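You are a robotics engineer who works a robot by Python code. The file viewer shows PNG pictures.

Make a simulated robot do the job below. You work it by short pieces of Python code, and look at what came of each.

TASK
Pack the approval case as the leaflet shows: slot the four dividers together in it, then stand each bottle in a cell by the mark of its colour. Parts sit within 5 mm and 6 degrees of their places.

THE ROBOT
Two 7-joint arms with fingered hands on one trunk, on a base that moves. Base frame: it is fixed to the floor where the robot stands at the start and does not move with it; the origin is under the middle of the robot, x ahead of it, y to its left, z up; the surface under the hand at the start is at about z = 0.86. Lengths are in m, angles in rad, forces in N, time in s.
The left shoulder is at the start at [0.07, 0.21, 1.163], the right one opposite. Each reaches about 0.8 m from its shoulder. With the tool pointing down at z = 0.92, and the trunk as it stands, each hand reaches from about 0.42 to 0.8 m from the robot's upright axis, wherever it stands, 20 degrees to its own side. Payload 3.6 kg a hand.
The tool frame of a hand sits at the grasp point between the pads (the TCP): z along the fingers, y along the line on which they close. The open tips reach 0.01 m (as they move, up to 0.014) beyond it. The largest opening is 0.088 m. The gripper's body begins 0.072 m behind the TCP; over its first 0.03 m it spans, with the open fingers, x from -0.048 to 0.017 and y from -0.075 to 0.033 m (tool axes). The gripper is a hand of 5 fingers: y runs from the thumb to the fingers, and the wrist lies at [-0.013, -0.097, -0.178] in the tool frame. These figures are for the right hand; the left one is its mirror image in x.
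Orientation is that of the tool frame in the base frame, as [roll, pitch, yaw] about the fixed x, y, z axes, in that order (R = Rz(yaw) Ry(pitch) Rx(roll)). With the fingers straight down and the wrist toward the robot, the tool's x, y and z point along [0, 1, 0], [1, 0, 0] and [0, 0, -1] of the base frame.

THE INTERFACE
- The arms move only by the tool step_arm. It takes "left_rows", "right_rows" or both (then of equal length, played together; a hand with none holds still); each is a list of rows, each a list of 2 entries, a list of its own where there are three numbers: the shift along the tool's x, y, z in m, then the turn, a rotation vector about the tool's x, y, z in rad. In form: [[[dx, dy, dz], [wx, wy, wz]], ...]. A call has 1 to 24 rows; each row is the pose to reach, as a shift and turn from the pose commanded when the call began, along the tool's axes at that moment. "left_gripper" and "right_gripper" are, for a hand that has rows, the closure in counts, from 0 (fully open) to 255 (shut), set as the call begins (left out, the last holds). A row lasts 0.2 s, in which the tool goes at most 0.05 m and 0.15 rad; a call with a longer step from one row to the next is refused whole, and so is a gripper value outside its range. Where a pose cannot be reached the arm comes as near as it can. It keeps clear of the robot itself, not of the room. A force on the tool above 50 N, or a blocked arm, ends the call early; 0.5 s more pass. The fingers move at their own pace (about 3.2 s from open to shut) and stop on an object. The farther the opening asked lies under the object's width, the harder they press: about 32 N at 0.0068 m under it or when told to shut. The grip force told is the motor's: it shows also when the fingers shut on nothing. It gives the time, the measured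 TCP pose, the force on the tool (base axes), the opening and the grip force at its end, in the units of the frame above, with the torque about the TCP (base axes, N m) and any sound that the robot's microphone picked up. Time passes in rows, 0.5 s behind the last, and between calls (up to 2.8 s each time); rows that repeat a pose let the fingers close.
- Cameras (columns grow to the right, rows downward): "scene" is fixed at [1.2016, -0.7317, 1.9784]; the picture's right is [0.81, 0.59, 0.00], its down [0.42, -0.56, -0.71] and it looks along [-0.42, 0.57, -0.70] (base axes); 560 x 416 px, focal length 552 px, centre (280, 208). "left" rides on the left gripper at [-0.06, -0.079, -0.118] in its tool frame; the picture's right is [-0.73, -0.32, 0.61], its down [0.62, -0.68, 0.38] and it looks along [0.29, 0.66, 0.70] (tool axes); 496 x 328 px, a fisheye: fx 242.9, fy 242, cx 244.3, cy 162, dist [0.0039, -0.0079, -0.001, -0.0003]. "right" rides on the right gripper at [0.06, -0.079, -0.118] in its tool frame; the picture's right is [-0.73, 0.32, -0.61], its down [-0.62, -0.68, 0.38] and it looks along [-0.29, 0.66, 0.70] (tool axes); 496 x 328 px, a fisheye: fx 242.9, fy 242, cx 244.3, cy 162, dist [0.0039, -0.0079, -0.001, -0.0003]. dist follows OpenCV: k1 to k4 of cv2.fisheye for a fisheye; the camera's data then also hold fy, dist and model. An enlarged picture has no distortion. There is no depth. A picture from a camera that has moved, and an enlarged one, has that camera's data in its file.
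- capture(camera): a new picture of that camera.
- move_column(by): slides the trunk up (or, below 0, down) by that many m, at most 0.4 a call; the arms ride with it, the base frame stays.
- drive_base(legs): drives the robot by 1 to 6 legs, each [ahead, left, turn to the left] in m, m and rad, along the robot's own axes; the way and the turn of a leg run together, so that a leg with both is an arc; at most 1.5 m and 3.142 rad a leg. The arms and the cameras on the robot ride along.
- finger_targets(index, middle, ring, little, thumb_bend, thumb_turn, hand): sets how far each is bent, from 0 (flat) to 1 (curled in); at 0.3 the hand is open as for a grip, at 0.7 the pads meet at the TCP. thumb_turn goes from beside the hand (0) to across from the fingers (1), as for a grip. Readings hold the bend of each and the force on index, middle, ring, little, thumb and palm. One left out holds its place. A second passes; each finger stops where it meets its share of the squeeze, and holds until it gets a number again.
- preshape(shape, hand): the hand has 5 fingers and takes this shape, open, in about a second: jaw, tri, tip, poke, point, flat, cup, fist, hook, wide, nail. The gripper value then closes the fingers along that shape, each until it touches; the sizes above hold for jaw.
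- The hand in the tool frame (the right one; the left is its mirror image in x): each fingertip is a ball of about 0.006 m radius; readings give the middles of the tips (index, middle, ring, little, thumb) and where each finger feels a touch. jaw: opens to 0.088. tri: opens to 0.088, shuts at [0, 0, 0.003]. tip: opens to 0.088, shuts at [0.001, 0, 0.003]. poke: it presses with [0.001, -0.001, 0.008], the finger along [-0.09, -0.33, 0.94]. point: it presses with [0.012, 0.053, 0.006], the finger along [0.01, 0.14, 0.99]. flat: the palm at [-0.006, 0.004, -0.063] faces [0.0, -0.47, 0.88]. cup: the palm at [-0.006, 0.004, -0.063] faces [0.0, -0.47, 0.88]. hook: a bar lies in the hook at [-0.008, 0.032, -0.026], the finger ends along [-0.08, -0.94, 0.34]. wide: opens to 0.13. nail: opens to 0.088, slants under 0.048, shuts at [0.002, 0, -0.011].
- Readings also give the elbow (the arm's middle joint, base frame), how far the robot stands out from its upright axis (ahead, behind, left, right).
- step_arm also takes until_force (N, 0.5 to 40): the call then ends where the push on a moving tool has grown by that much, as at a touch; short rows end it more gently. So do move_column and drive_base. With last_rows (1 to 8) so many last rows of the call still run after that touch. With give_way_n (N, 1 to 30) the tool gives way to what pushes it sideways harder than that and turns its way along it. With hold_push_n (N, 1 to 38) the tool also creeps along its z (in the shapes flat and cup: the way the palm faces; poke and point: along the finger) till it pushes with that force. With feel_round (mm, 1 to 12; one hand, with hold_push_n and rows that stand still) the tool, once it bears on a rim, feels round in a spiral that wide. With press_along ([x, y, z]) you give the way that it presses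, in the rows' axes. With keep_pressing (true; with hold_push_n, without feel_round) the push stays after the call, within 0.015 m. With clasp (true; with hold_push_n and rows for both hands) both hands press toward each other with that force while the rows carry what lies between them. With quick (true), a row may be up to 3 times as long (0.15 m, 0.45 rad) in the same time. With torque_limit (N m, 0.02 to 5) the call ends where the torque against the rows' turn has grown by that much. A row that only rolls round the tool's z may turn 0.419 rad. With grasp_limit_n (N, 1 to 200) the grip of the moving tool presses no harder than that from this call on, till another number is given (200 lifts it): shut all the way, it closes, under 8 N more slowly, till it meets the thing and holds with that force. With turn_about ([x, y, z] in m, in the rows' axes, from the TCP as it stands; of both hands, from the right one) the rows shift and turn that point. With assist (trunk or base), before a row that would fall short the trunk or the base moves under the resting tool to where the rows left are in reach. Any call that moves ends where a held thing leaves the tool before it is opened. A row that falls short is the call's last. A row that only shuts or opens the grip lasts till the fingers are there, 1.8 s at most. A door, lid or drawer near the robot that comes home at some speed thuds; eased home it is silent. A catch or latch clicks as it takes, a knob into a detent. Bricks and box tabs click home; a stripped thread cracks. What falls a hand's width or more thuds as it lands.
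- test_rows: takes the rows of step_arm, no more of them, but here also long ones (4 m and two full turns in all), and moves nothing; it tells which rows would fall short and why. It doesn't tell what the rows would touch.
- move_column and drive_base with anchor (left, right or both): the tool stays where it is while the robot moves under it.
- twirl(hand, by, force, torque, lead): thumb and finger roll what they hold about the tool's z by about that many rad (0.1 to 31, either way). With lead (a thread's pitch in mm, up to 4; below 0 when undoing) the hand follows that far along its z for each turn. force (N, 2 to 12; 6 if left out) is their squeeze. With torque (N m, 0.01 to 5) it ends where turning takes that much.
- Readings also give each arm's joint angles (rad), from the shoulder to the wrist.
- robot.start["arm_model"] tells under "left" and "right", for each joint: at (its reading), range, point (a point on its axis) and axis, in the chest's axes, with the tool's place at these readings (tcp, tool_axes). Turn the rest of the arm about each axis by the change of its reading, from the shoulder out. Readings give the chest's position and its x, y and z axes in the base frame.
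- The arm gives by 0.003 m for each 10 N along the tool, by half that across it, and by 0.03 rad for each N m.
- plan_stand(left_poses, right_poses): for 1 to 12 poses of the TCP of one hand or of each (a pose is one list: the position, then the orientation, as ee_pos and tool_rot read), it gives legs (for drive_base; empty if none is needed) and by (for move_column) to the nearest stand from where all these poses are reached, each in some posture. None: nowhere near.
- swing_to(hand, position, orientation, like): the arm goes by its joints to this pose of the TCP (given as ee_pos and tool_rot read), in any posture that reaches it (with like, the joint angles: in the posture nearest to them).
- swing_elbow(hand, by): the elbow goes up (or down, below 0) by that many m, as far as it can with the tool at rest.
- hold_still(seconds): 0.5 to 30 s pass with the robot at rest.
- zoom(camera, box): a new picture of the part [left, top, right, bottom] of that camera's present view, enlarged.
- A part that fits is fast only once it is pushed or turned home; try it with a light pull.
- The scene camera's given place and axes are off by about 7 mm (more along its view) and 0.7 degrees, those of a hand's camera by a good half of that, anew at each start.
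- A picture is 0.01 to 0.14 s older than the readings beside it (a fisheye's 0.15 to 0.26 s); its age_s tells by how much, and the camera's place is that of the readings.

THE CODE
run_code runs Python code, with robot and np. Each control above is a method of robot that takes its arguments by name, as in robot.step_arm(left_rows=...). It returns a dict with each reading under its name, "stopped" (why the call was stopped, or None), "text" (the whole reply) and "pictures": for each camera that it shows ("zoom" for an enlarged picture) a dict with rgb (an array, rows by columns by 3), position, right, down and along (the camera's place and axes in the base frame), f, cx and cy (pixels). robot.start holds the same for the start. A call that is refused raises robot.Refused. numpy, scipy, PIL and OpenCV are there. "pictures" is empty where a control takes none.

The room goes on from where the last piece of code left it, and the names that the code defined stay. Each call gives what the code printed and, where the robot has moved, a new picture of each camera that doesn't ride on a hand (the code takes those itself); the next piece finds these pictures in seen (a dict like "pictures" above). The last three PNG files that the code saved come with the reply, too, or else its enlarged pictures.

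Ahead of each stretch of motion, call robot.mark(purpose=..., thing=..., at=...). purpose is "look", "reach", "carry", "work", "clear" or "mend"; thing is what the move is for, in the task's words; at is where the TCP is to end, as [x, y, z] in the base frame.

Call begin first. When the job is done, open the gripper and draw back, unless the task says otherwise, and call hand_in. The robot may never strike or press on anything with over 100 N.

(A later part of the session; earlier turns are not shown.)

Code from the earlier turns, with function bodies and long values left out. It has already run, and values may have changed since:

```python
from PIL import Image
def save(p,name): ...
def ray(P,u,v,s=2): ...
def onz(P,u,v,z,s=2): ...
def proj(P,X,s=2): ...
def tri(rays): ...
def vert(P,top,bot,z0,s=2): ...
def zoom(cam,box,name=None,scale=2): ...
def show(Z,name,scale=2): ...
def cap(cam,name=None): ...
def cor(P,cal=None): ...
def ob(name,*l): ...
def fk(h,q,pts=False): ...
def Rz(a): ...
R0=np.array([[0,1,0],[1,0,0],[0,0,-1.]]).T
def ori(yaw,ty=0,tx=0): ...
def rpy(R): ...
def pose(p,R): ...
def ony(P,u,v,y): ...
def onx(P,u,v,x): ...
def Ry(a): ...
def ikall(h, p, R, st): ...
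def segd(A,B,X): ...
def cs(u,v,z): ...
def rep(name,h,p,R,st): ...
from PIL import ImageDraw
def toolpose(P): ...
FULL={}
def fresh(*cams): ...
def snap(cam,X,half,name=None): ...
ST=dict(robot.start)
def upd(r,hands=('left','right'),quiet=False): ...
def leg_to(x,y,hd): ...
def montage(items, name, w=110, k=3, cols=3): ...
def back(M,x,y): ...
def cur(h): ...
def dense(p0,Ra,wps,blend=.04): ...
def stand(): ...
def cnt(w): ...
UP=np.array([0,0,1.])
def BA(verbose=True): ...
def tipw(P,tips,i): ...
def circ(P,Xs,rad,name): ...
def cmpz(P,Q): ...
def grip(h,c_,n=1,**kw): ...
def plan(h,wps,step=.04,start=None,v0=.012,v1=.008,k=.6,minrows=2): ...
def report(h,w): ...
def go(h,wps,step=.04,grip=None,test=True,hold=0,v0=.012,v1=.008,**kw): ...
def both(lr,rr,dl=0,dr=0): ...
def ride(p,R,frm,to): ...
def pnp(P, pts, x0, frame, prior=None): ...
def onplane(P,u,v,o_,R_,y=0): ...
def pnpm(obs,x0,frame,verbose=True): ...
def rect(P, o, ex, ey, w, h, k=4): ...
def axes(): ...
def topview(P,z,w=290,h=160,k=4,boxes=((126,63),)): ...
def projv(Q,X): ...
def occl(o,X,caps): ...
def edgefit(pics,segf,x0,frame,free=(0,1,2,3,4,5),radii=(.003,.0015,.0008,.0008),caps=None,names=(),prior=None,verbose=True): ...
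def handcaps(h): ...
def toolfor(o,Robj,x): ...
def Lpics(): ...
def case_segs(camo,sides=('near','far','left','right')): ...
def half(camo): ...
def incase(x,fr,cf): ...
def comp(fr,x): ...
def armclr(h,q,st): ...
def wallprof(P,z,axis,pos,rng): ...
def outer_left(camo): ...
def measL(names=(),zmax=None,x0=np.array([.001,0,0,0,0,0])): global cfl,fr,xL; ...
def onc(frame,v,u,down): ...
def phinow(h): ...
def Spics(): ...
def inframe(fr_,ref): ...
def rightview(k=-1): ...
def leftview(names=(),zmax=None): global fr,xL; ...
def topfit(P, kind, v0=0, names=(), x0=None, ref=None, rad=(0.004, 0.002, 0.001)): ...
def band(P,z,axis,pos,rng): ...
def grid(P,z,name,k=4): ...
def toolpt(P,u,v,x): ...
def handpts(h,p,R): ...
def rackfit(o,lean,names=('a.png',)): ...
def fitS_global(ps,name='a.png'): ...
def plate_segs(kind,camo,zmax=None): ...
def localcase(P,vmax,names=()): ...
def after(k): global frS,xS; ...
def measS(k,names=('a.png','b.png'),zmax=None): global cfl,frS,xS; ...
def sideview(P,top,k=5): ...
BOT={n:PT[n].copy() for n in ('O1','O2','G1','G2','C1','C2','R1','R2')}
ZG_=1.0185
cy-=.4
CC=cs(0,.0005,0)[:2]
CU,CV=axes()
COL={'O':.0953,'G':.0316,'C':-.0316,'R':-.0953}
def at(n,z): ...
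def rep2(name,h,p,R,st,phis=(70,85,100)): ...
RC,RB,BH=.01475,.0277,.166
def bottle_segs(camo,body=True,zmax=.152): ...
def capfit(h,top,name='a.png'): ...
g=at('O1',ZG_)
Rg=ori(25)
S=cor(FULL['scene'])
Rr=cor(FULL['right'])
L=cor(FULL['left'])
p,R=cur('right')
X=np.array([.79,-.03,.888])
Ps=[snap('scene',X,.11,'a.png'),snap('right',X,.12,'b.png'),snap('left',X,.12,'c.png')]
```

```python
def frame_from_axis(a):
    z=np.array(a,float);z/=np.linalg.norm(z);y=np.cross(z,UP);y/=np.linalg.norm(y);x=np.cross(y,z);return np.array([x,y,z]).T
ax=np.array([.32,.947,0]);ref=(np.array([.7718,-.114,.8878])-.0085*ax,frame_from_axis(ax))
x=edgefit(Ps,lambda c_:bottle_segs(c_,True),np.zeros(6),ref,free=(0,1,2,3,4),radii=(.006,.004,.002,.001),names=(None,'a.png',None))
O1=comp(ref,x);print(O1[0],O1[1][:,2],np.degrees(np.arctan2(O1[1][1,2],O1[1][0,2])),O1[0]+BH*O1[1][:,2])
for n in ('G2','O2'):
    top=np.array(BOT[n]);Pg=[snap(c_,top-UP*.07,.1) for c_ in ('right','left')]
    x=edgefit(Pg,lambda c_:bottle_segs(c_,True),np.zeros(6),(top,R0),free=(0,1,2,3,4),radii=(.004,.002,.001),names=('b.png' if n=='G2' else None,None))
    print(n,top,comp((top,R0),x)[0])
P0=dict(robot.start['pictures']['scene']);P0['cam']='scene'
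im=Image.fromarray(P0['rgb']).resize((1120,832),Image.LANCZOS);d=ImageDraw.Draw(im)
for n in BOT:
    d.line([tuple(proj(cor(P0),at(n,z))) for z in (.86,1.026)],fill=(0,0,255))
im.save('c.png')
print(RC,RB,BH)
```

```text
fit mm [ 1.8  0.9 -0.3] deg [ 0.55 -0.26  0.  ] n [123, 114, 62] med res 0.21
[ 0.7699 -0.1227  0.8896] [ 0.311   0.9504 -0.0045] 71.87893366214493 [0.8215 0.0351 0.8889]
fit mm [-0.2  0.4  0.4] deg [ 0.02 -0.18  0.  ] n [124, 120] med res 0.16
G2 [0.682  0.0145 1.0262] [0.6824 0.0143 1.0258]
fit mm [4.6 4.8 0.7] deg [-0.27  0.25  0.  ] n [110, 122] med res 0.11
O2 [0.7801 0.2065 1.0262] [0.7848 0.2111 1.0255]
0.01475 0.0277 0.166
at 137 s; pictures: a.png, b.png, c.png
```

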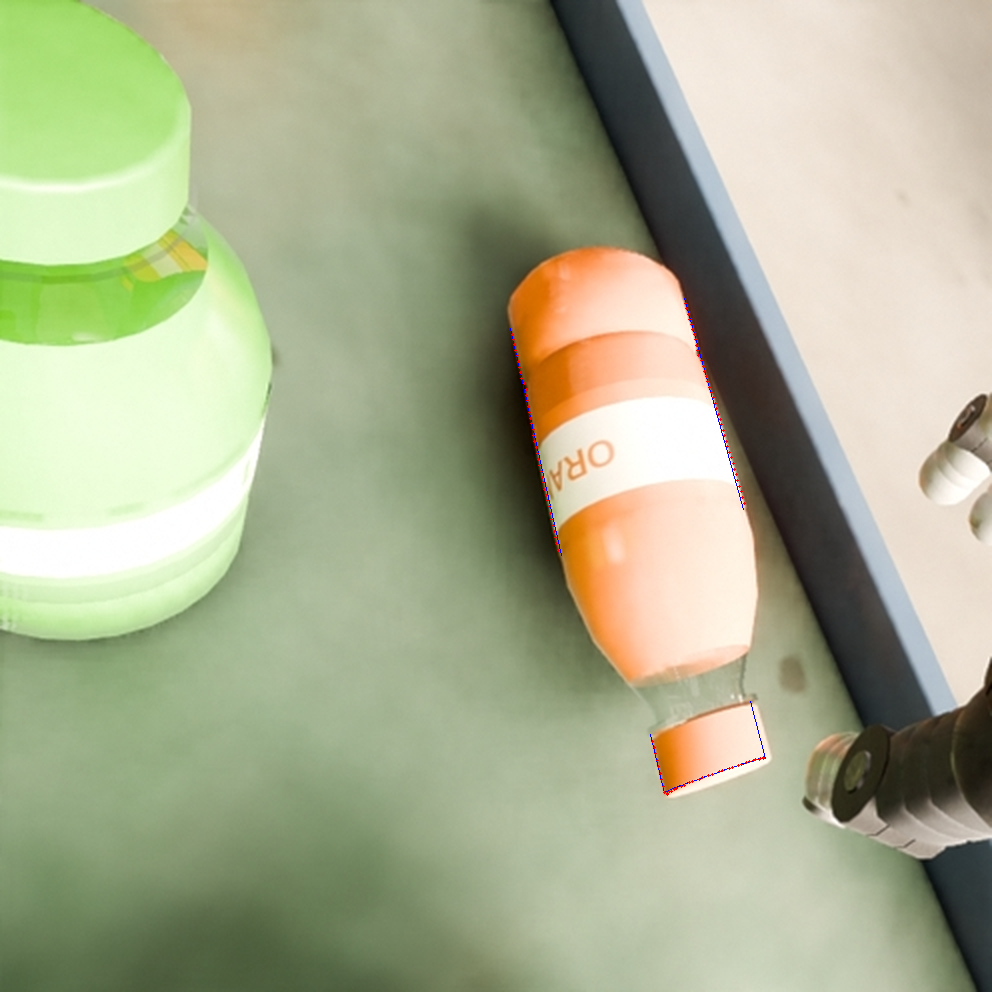

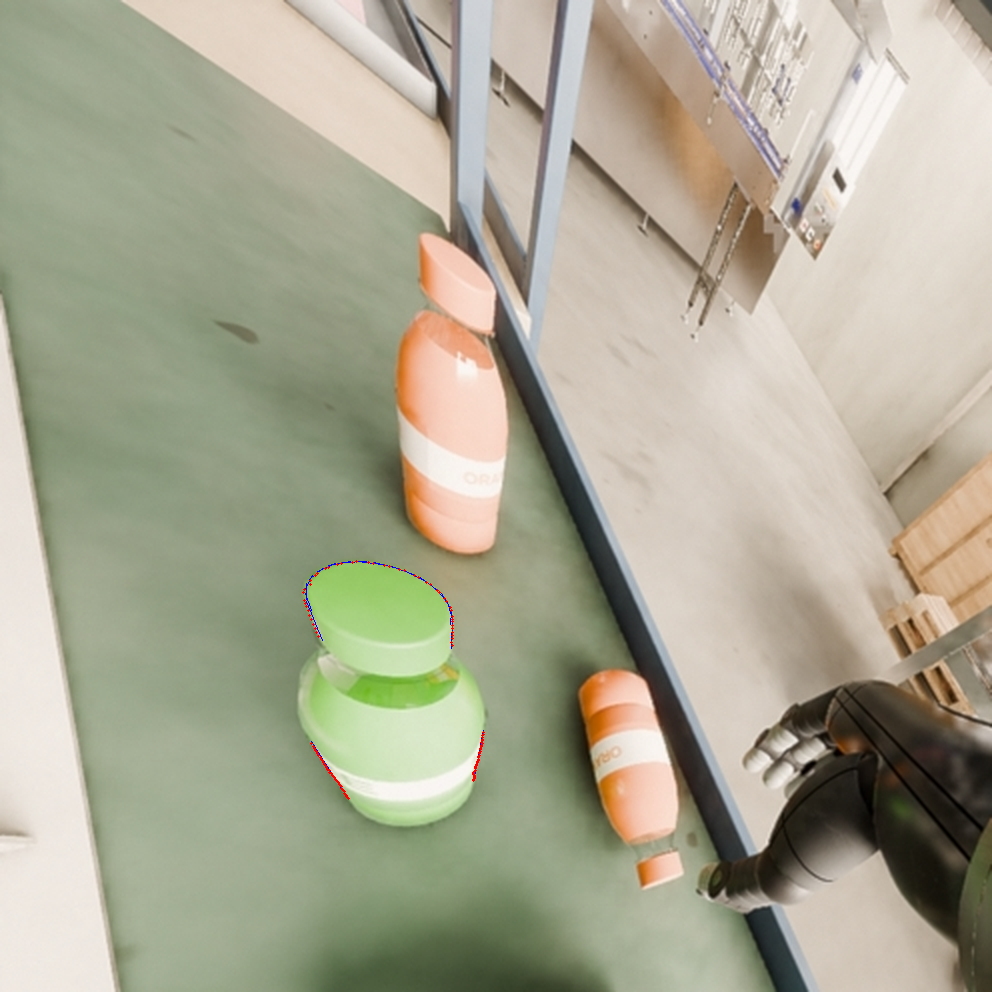

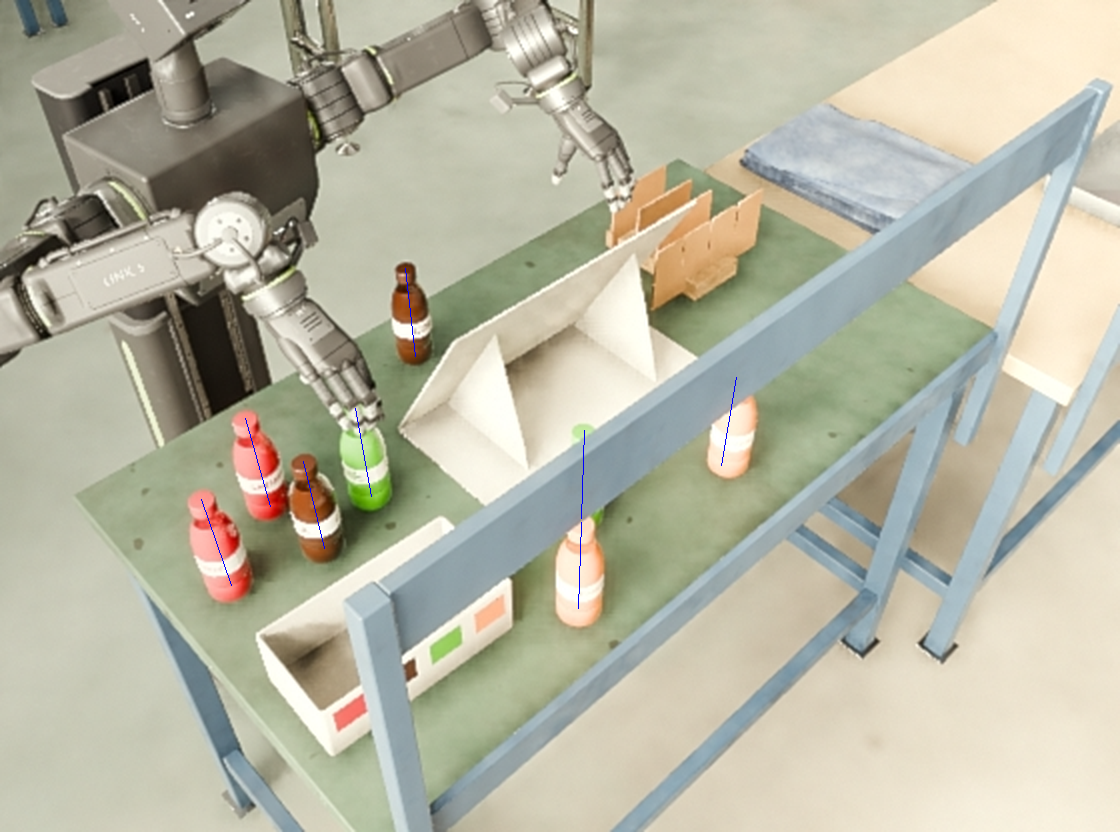

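```python
BOT['O2']=np.array([.7848,.2111,1.026]);BOT['G2']=np.array([.6824,.0143,1.026])
st=stand();print(st,cy,CC)
for yw in (45,60,78):
    rep2('G2 %d'%yw,'right',at('G2',ZG_),ori(yw),st)
for yw in (-12,20,45,60,78):
  for u in (.032,-.032):
    rep2('cell hi %d %.2f'%(yw,u),'right',cs(u,COL['G'],1.15),ori(yw),st)
    rep2('cell lo %d'%yw,'right',cs(u,COL['G'],1.02),ori(yw),st)
```

```text
(0.1535, -0.0019, np.float64(-9.410513461386007), 1.3594) -11.972467714393659 [ 0.6242 -0.287 ]
G2 45      d=0.49 mg 0.61 | phi -8..144 Ez 1.11..1.41 clr 0.065
      clr [0.117, 0.117, 0.117] hand [0.174 0.19  0.156 0.121 0.119 0.048]
G2 60      d=0.51 mg 0.60 | phi 8..140 Ez 1.12..1.39 clr 0.090
      clr [0.134, 0.134, 0.134] hand [0.174 0.185 0.158 0.135 0.14  0.058]
G2 78      d=0.53 mg 0.54 | phi 24..132 Ez 1.16..1.36 clr 0.118
      clr [0.154, 0.154, 0.154] hand [0.174 0.178 0.159 0.152 0.167 0.078]
cell hi -12 0.03 d=0.38 mg 0.40 | phi 80..132 Ez 1.30..1.50 clr 0.298
      clr [0.282, 0.283, 0.283] hand [0.26  0.294 0.286 0.28  0.298 0.217]
cell lo -12 d=0.41 mg 0.46 | phi 44..132 Ez 1.13..1.41 clr 0.230
      clr [0.23, 0.23, 0.23] hand [0.279 0.302 0.272 0.237 0.23  0.162]
cell hi -12 -0.03 d=0.32 mg 0.30 | phi 92..128 Ez 1.35..1.50 clr 0.288
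      clr [0.264, 0.264, 0.264] hand [0.222 0.253 0.252 0.26  0.289 0.197]
cell lo -12 d=0.36 mg 0.36 | phi 64..128 Ez 1.18..1.41 clr 0.217
      clr [0.211, 0.211, 0.211] hand [0.241 0.263 0.236 0.212 0.217 0.135]
cell hi 20 0.03 d=0.40 mg 0.61 | phi 56..128 Ez 1.22..1.48 clr 0.339
      clr [0.313, 0.313, 0.313] hand [0.26  0.284 0.29  0.307 0.34  0.244]
cell lo 20 d=0.43 mg 0.75 | phi 24..132 Ez 1.10..1.40 clr 0.278
      clr [0.27, 0.27, 0.27] hand [0.279 0.292 0.275 0.268 0.282 0.197]
cell hi 20 -0.03 d=0.34 mg 0.37 | phi 64..124 Ez 1.23..1.48 clr 0.326
      clr [0.292, 0.292, 0.292] hand [0.222 0.241 0.254 0.285 0.327 0.232]
cell lo 20 d=0.37 mg 0.52 | phi 32..128 Ez 1.09..1.40 clr 0.266
      clr [0.246, 0.246, 0.246] hand [0.241 0.251 0.238 0.242 0.266 0.183]
cell hi 45 0.03 d=0.44 mg 0.65 | phi 56..128 Ez 1.23..1.47 clr 0.369
      clr [0.335, 0.335, 0.335] hand [0.26  0.271 0.289 0.326 0.37  0.279]
cell lo 45 d=0.46 mg 0.79 | phi 32..132 Ez 1.12..1.39 clr 0.311
      clr [0.295, 0.295, 0.295] hand [0.279 0.28  0.275 0.29  0.318 0.239]
cell hi 45 -0.03 d=0.37 mg 0.51 | phi 56..120 Ez 1.21..1.46 clr 0.352
      clr [0.311, 0.311, 0.311] hand [0.222 0.227 0.253 0.301 0.352 0.267]
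cell lo 45 d=0.40 mg 0.65 | phi 40..128 Ez 1.12..1.40 clr 0.296
      clr [0.268, 0.268, 0.268] hand [0.241 0.238 0.236 0.261 0.297 0.225]
cell hi 60 0.03 d=0.46 mg 0.60 | phi 60..128 Ez 1.25..1.46 clr 0.383
      clr [0.346, 0.346, 0.346] hand [0.26  0.263 0.288 0.336 0.385 0.301]
cell lo 60 d=0.49 mg 0.71 | phi 40..132 Ez 1.15..1.39 clr 0.327
      clr [0.307, 0.307, 0.307] hand [0.279 0.272 0.274 0.3   0.335 0.264]
cell hi 60 -0.03 d=0.40 mg 0.62 | phi 60..124 Ez 1.23..1.47 clr 0.364
      clr [0.319, 0.319, 0.32] hand [0.222 0.219 0.251 0.308 0.364 0.288]
cell lo 60 d=0.43 mg 0.76 | phi 44..128 Ez 1.13..1.39 clr 0.310
      clr [0.278, 0.278, 0.278] hand [0.241 0.23  0.234 0.27  0.311 0.249]
cell hi 78 0.03 d=0.49 mg 0.42 | phi 72..128 Ez 1.29..1.45 clr 0.396
      clr [0.355, 0.355, 0.355] hand [0.26  0.253 0.285 0.344 0.399 0.326]
cell lo 78 d=0.52 mg 0.54 | phi 56..128 Ez 1.19..1.37 clr 0.344
      clr [0.318, 0.318, 0.318] hand [0.279 0.262 0.271 0.31  0.351 0.293]
cell hi 78 -0.03 d=0.43 mg 0.50 | phi 68..128 Ez 1.26..1.47 clr 0.373
      clr [0.326, 0.326, 0.326] hand [0.222 0.209 0.248 0.314 0.374 0.31 ]
cell lo 78 d=0.46 mg 0.65 | phi 56..132 Ez 1.17..1.40 clr 0.321
      clr [0.285, 0.285, 0.285] hand [0.241 0.22  0.231 0.276 0.322 0.275]
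at 137 s; pictures: none, as the robot has not moved
```

```python
YG=cy+90
robot.mark(purpose='reach',thing='green bottle',at=list(map(float,at('G2',ZG_))))
go('right',[(np.array([.748,-.083,1.078]),ori(38),.03),(at('G2',1.066),ori(YG))],step=.03,grip=cnt(.062),hold=1)
o=capfit('right',BOT['G2']);print(ST['right_fingertips'])
snap('left',at('G2',1.04),.07,'b.png');show(FULL['right'],'c.png')
```

```text
t 140.3 stopped: None base [0.1509, -0.0038, -0.161] chest [0.1522, -0.0016, 1.3622]
  extra {"right joints allow a turn about the tool's z of": [0.349, -0.698]}
  right [0.6853, 0.0148, 1.0638] [-3.141, 0.001, 2.935] F [0.8, 0.6, 0.8] M [0.0, 0.03, 0.03] w 0.0612 g 0.0 ff [0.0, 0.1, 0.0, 0.1, 0.0, 0.0] elb [0.4811, -0.2917, 1.3145] q [1.429, 0.161, -1.747, 1.227, 1.878, -0.773, -0.639]
   right at [0.6849 0.0146 1.0653] err mm [ 2.5  0.3 -0.7] deg [ 0.06 -0.06  0.24]
  cap [0.6809 0.0164 1.026 ] in tool mm [ 4.4  0.9 39.3]
[[0.0048, 0.0366, 0.0038], [-0.0089, 0.0374, 0.0022], [-0.023, 0.0375, 0.0019], [-0.0353, 0.0359, -0.0101], [0.0003, -0.0382, 0.002]]
at 140 s; pictures: scene, a.png, b.png, c.png
```

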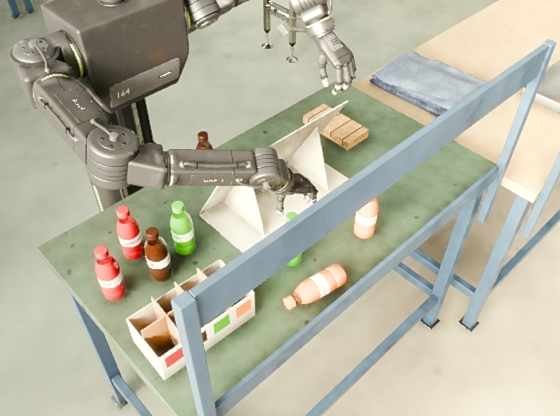

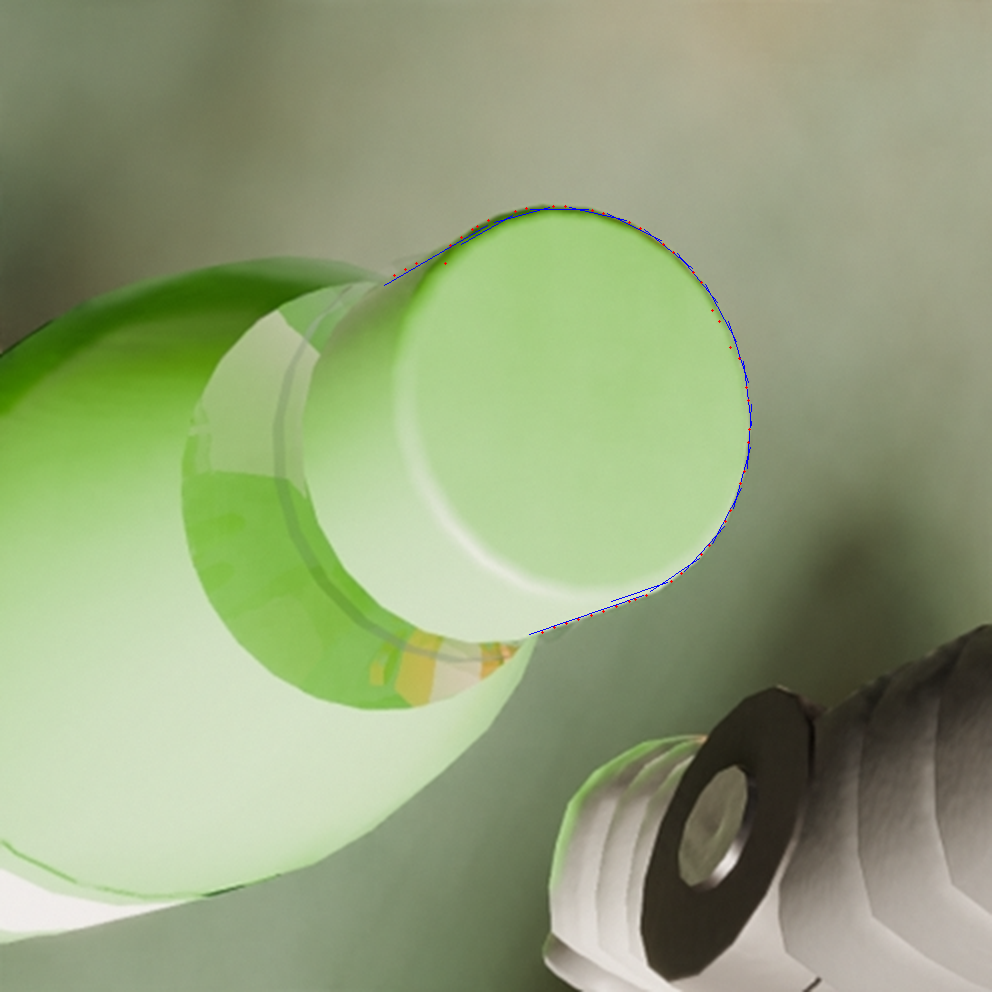

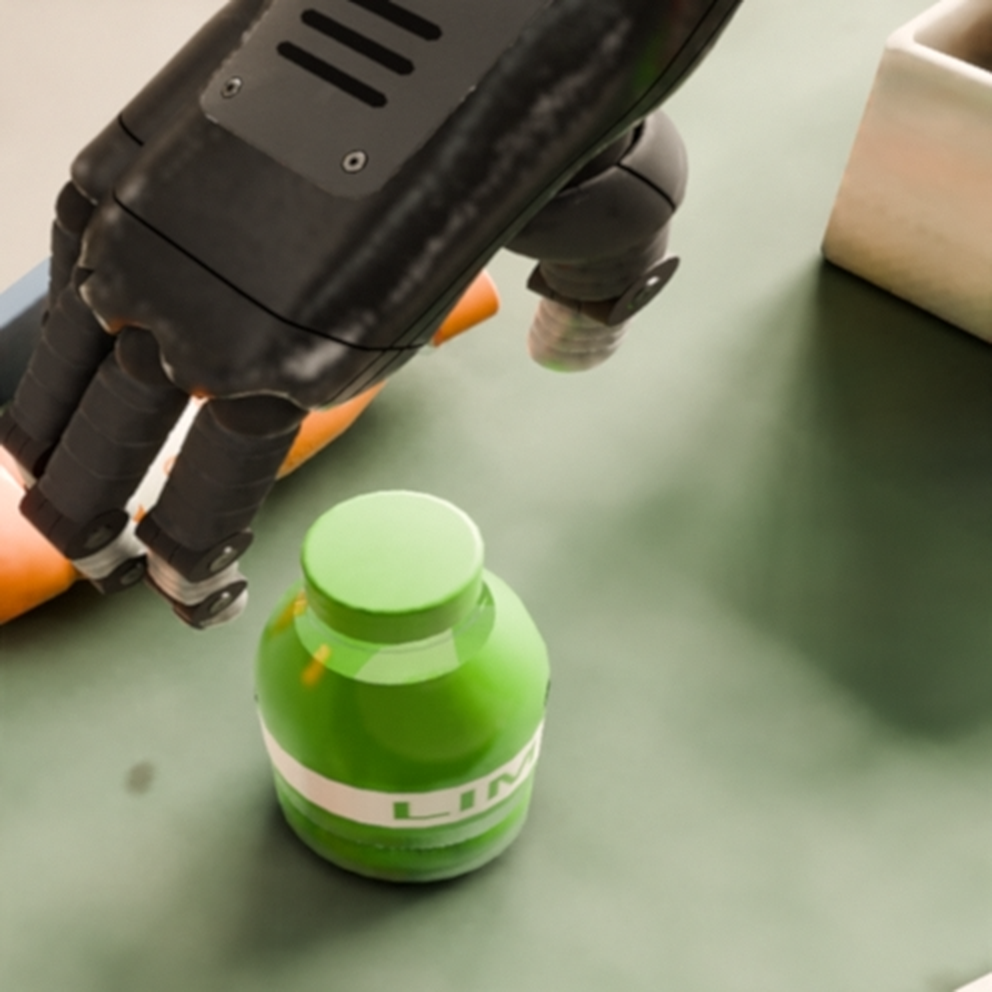

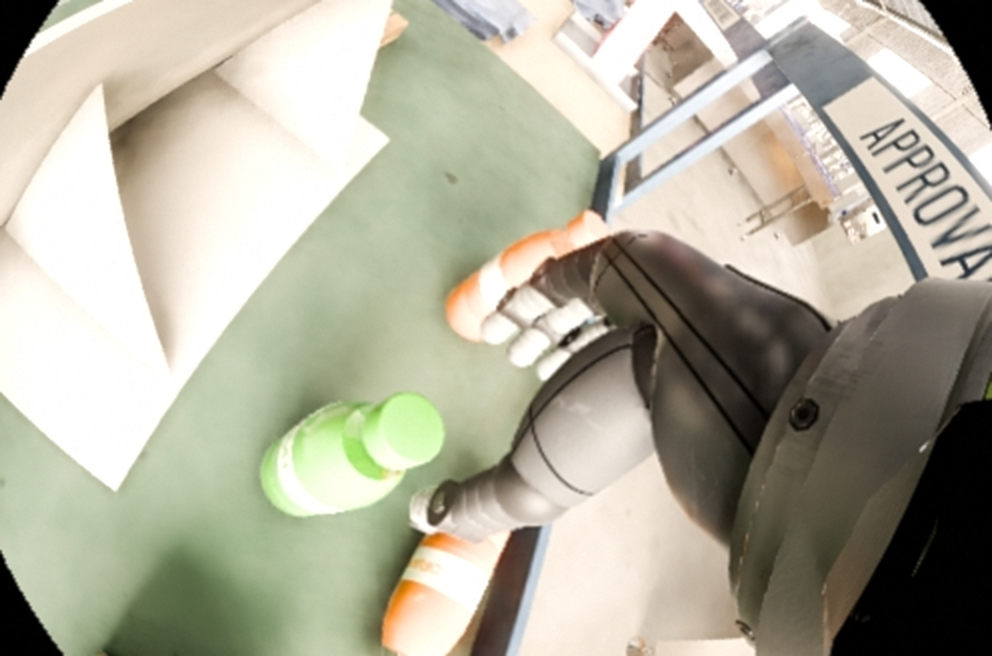

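```python
Rg=ori(YG);tg=np.array([*(.6*o+.4*BOT['G2'])[:2],ZG_])+Rg[:,0]*.001
go('right',[(tg,Rg)],step=.015,v0=.008,v1=.005)
o=capfit('right',o);snap('left',at('G2',1.02),.05,'b.png')
```

```text
t 141.8 stopped: None base [0.1509, -0.0038, -0.161] chest [0.1524, -0.0021, 1.3613]
  extra {"right joints allow a turn about the tool's z of": [0.175, -0.698]}
  right [0.6792, 0.0152, 1.0172] [-3.141, -0.002, 2.928] F [0.0, 0.0, 0.1] M [0.03, 0.04, -0.01] w 0.0612 g 0.1 ff [0.1, 0.0, 0.1, 0.0, 0.0, 0.0] elb [0.4775, -0.2838, 1.2899] q [1.353, 0.134, -1.787, 1.173, 1.866, -0.707, -0.677]
   right at [0.6793 0.0163 1.0174] err mm [-1.2  0.6 -1.1] deg [-0.02  0.16 -0.28]
  cap [0.6839 0.015  1.026 ] in tool mm [-4.8 -0.4 -8.6]
at 142 s; pictures: scene, a.png, b.png
```

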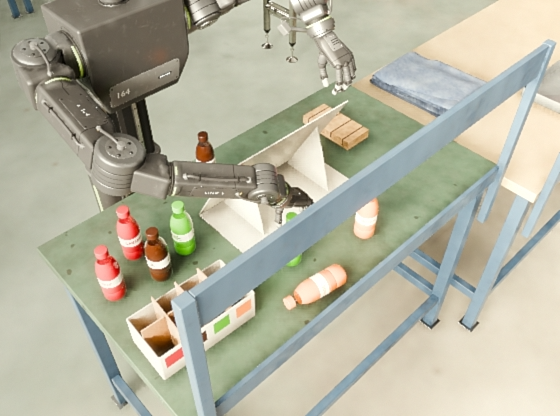

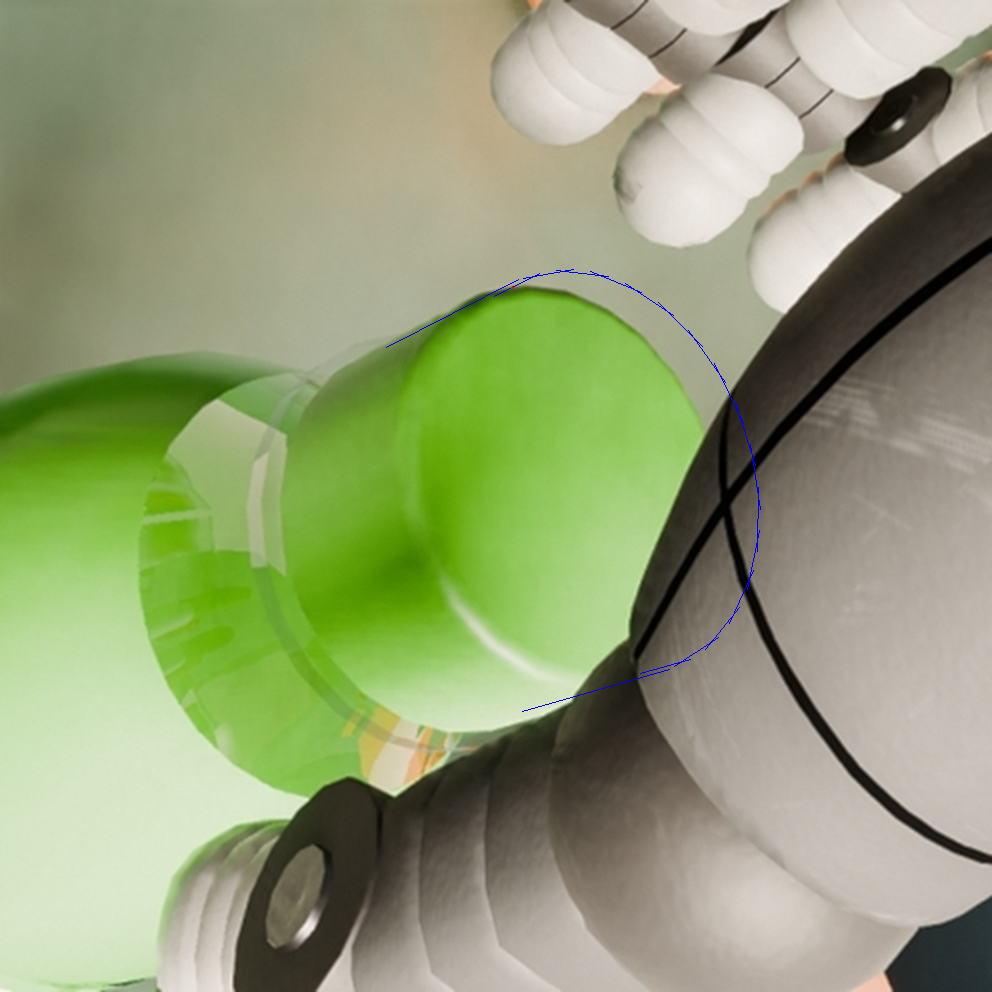

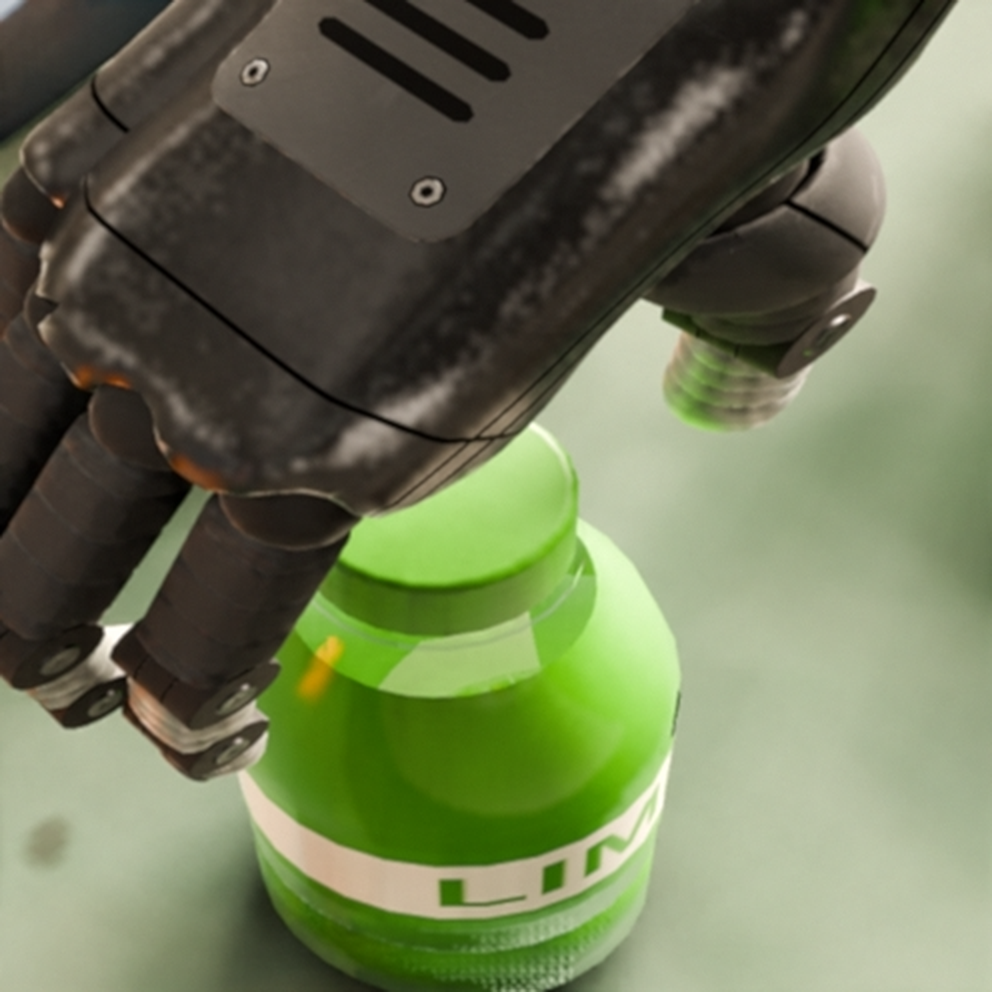

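```python
def handcaps(h):
    p,R=toolpose(FULL[h]);m=np.array([1 if h=='right' else -1,1,1]);w=ST[h+'_width']/2
    C=[((0,-.006-w,.002),(0,-.018-w*.7,-.026),.007),((0,-.018-w*.7,-.026),(0,-.02-w*.3,-.07),.011),((-.012,-.012,-.075),(-.013,-.045,-.115),.024),((-.013,.012,-.055),(-.013,-.01,-.08),.025)]
    for x_ in (.005,-.009,-.023,-.037): C+=[((x_,.007+w,.002),(x_,.026+w*.6,-.02),.008),((x_,.026+w*.6,-.02),(x_,.02,-.06),.009)]
    return [(p+R@(m*a_),p+R@(m*b_),r_) for a_,b_,r_ in C]
def bottle_segs2(camo,body=True,zmax=.152):
    S=bottle_segs(camo,body,zmax);a0=np.arctan2(camo[1],camo[0])
    for a_ in np.linspace(a0-1.2,a0+1.2,10):
        c_=np.array([RC*np.cos(a_),RC*np.sin(a_),.0165]);t=np.array([-np.sin(a_),np.cos(a_),0])*.0025;S.append((c_-t,c_+t))
    return S
def capfit(h,top,name='a.png',free=(0,1)):
    fresh('left','right');P=snap(h,top-UP*.01,.035);ref=(top,R0)
    x=edgefit([P],lambda c_:bottle_segs2(c_,False),np.zeros(6),ref,free=free,radii=(.003,.0015,.0008),names=(name,),verbose=False)
    o=comp(ref,x)[0];p,R=toolpose(P);print('  cap',o,'in tool mm',np.round(R.T@(o-p)*1000,1));return o
o=capfit('right',np.array([.6815,.0155,1.026]),free=(0,1,2))
```

```text
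cap [0.6826 0.014  1.0236] in tool mm [-3.8 -1.6 -6.2]
at 142 s; pictures: a.png
```

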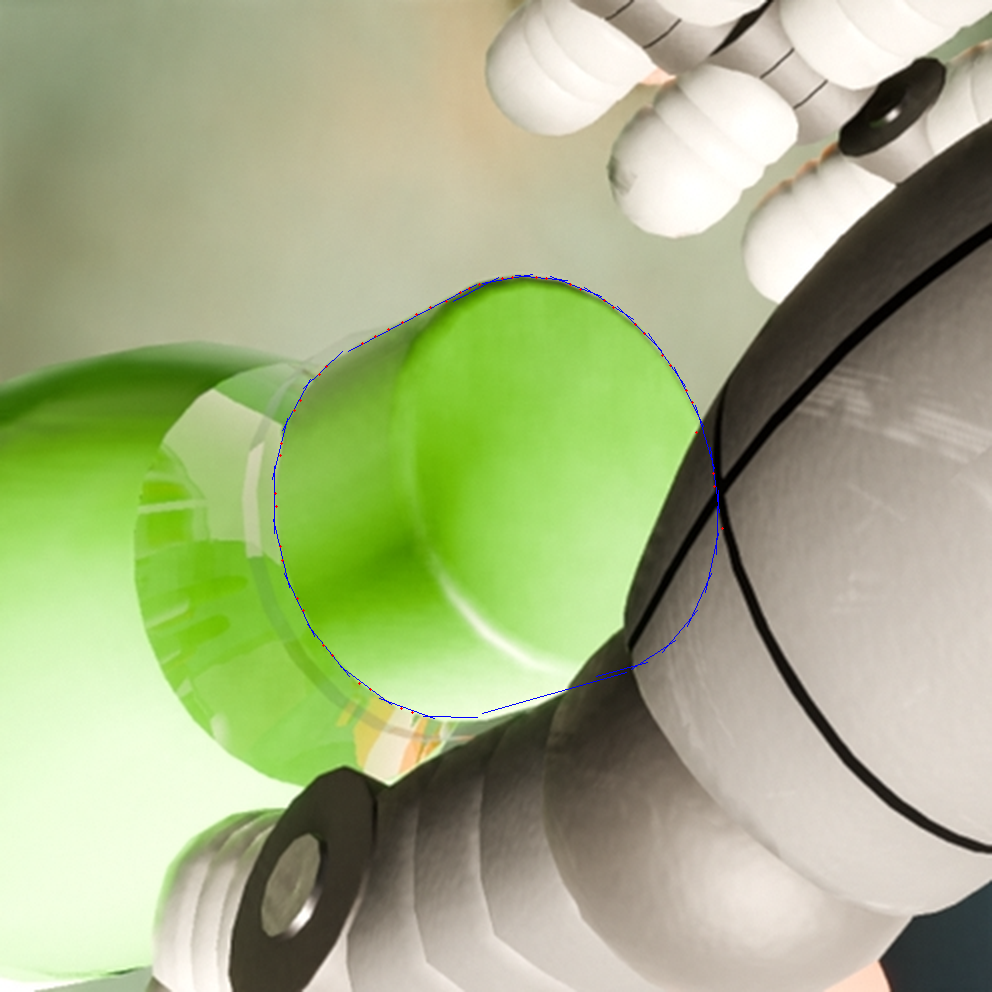

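```python
r=upd(robot.step_arm(right_rows=[[[-.002,-.0013,0],[0,0,0]]]*8,right_gripper=255,grasp_limit_n=200),hands=('right',))
print(r['right_fingertips'],r.get('right_touch'))
o=capfit('right',np.array([.6824,.0143,1.025]),free=(0,1,2));snap('left',at('G2',.98),.1,'b.png')
```

```text
t 144.1 stopped: None base [0.1509, -0.0038, -0.161] chest [0.1525, -0.002, 1.3612]
  extra {'left_mean force': [0.06, 0.01, -0.14], 'right_mean force': [-0.12, 0.15, 0.14], 'right_touch': [[0.0027, 0.0125, 0.0035], [-0.0093, 0.0142, 0.003], None, None, [0.0, -0.0148, 0.0017]], "right joints allow a turn about the tool's z of": [0.175, -0.698]}
  right [0.6799, 0.0151, 1.0178] [-3.141, -0.002, 2.928] F [0.3, 0.2, 0.6] M [0.05, -0.01, 0.03] w 0.0207 g 22.1 ff [11.2, 7.6, 0.1, 0.0, 18.3, 0.1] elb [0.4743, -0.2855, 1.2888] q [1.351, 0.138, -1.785, 1.171, 1.866, -0.709, -0.684]
[[0.0053, 0.0154, 0.0032], [-0.0094, 0.0163, 0.0036], [-0.0232, 0.0094, 0.0001], [-0.0358, 0.0335, -0.0098], [0.0013, -0.0174, 0.002]] [[0.0027, 0.0125, 0.0035], [-0.0093, 0.0142, 0.003], None, None, [0.0, -0.0148, 0.0017]]
  cap [0.6835 0.0148 1.026 ] in tool mm [-3.1  0.4 -7.5]
at 144 s; pictures: scene, a.png, b.png
```

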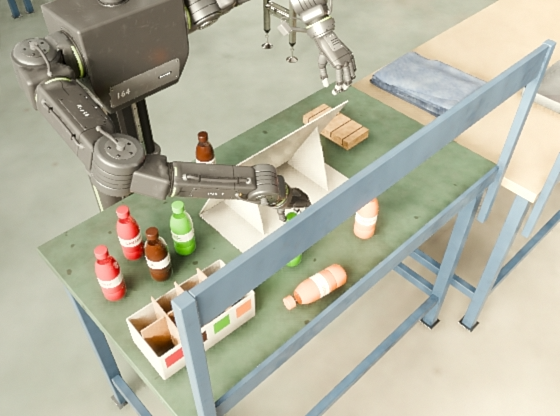

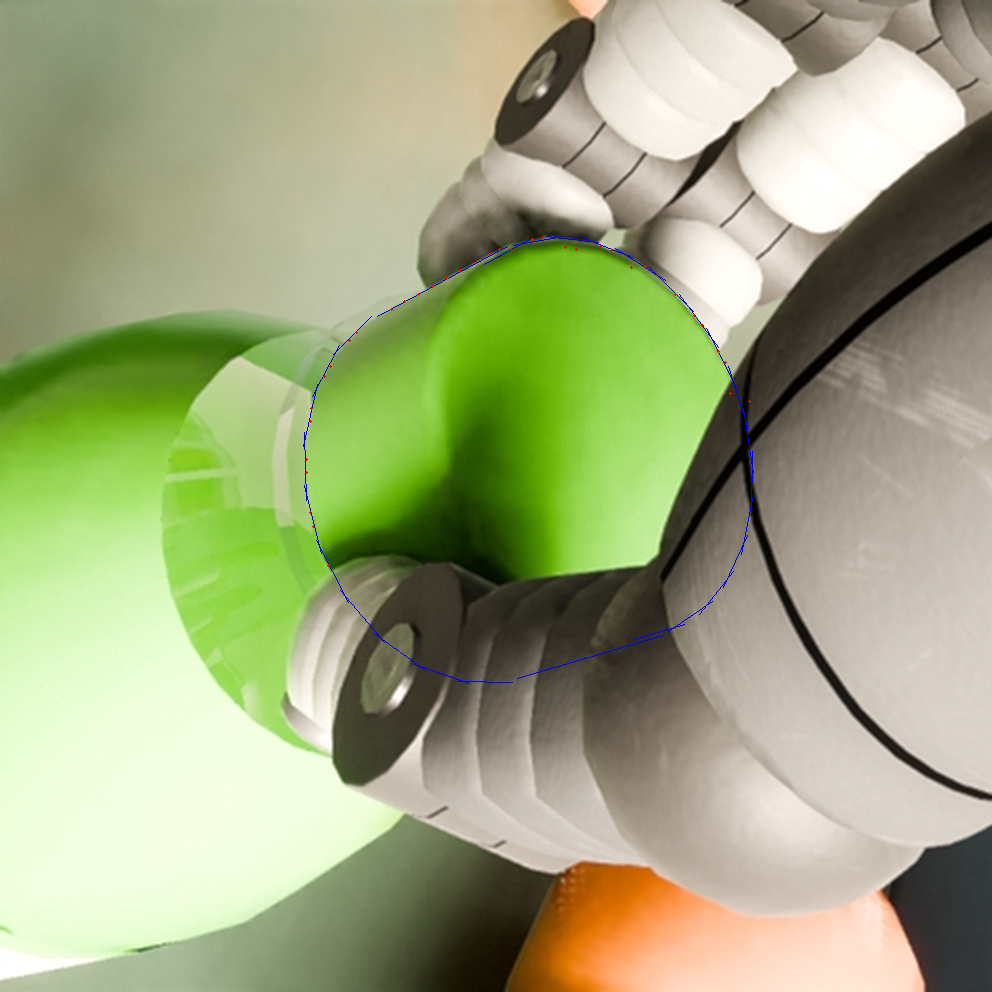

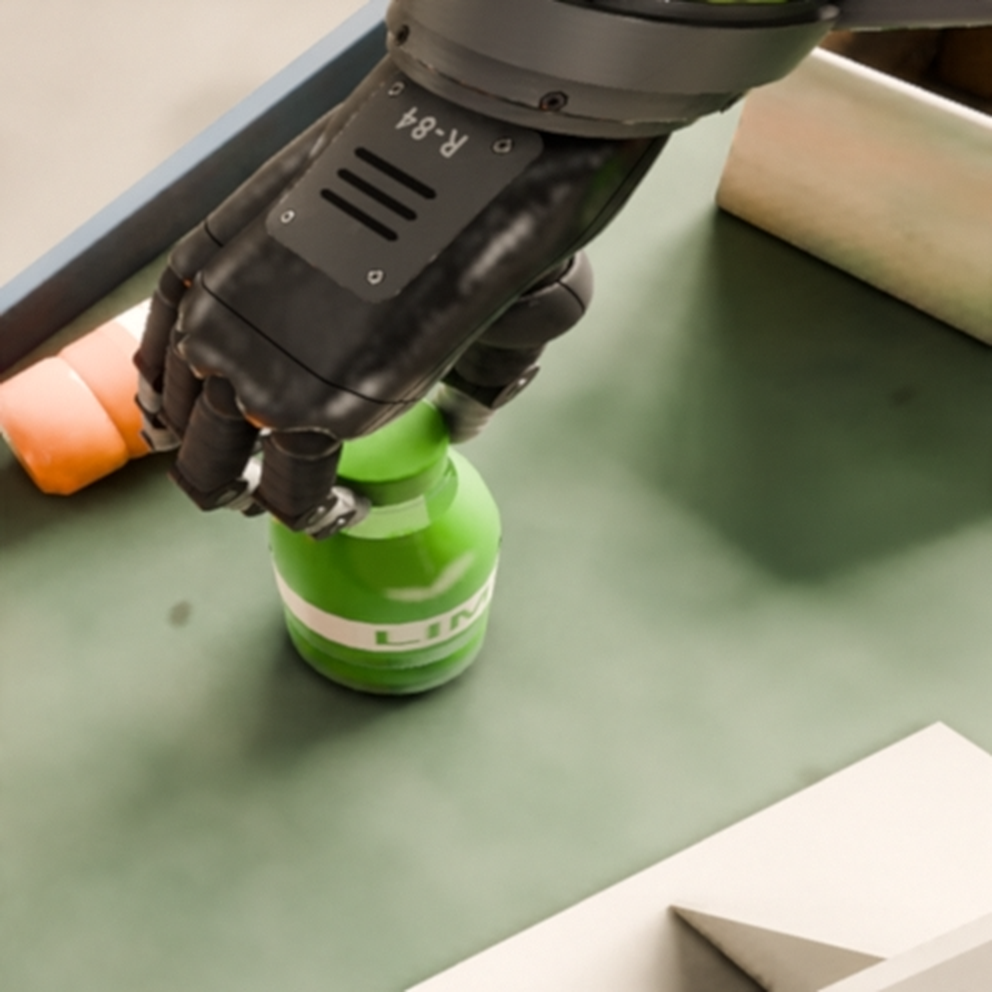

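```python
cell=cs(.0315,COL['G']+.001,0)
robot.mark(purpose='carry',thing='green bottle',at=[float(cell[0]),float(cell[1]),1.021])
off=Rg@np.array([-.003,0,0])
go('right',[(np.array([.680,.008,1.075]),Rg,.04),(np.array([.676,-.085,1.165]),Rg,.06),(cell-off+UP*1.148,Rg)],step=.03,v0=.008,v1=.005,hold=2)
print(ST['right_touch'],ST['right_fingertips'])
fresh('scene','left','right');p,R=cur('right')
Ph=[snap('right',p-UP*.12,.13,'a.png'),snap('left',p-UP*.12,.15,'b.png'),snap('scene',p-UP*.15,.18,'c.png')]
```

```text
t 147.6 stopped: None base [0.1509, -0.0038, -0.161] chest [0.1526, -0.0043, 1.3604]
  extra {'left_mean force': [-0.04, -0.11, -0.01], 'right_mean force': [-0.17, -0.58, -2.73], 'right_touch': [[0.0053, 0.0135, 0.0036], [-0.0081, 0.015, 0.0029], None, None, [0.0007, -0.0143, 0.0019]], "right joints allow a turn about the tool's z of": [3.142, -0.524]}
  right [0.6596, -0.2622, 1.1477] [-3.141, 0.001, 2.938] F [1.2, -0.4, -3.8] M [0.01, 0.04, 0.04] w 0.0177 g 31.6 ff [17.4, 9.5, 0.1, 0.0, 26.4, 0.1] elb [0.3755, -0.4647, 1.3481] q [1.527, 0.826, -1.611, 1.449, 2.101, -1.126, -1.054]
   right at [ 0.6603 -0.2619  1.1483] err mm [ 1.4 -0.9  0.3] deg [0.19 0.06 0.21]
[[0.0053, 0.0135, 0.0036], [-0.0081, 0.015, 0.0029], None, None, [0.0007, -0.0143, 0.0019]] [[0.0086, 0.0154, 0.0042], [-0.0094, 0.017, 0.0039], [-0.0232, 0.0094, 0.0001], [-0.0349, 0.0331, -0.0101], [0.0005, -0.0172, 0.0019]]
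at 148 s; pictures: scene, a.png, b.png, c.png
```

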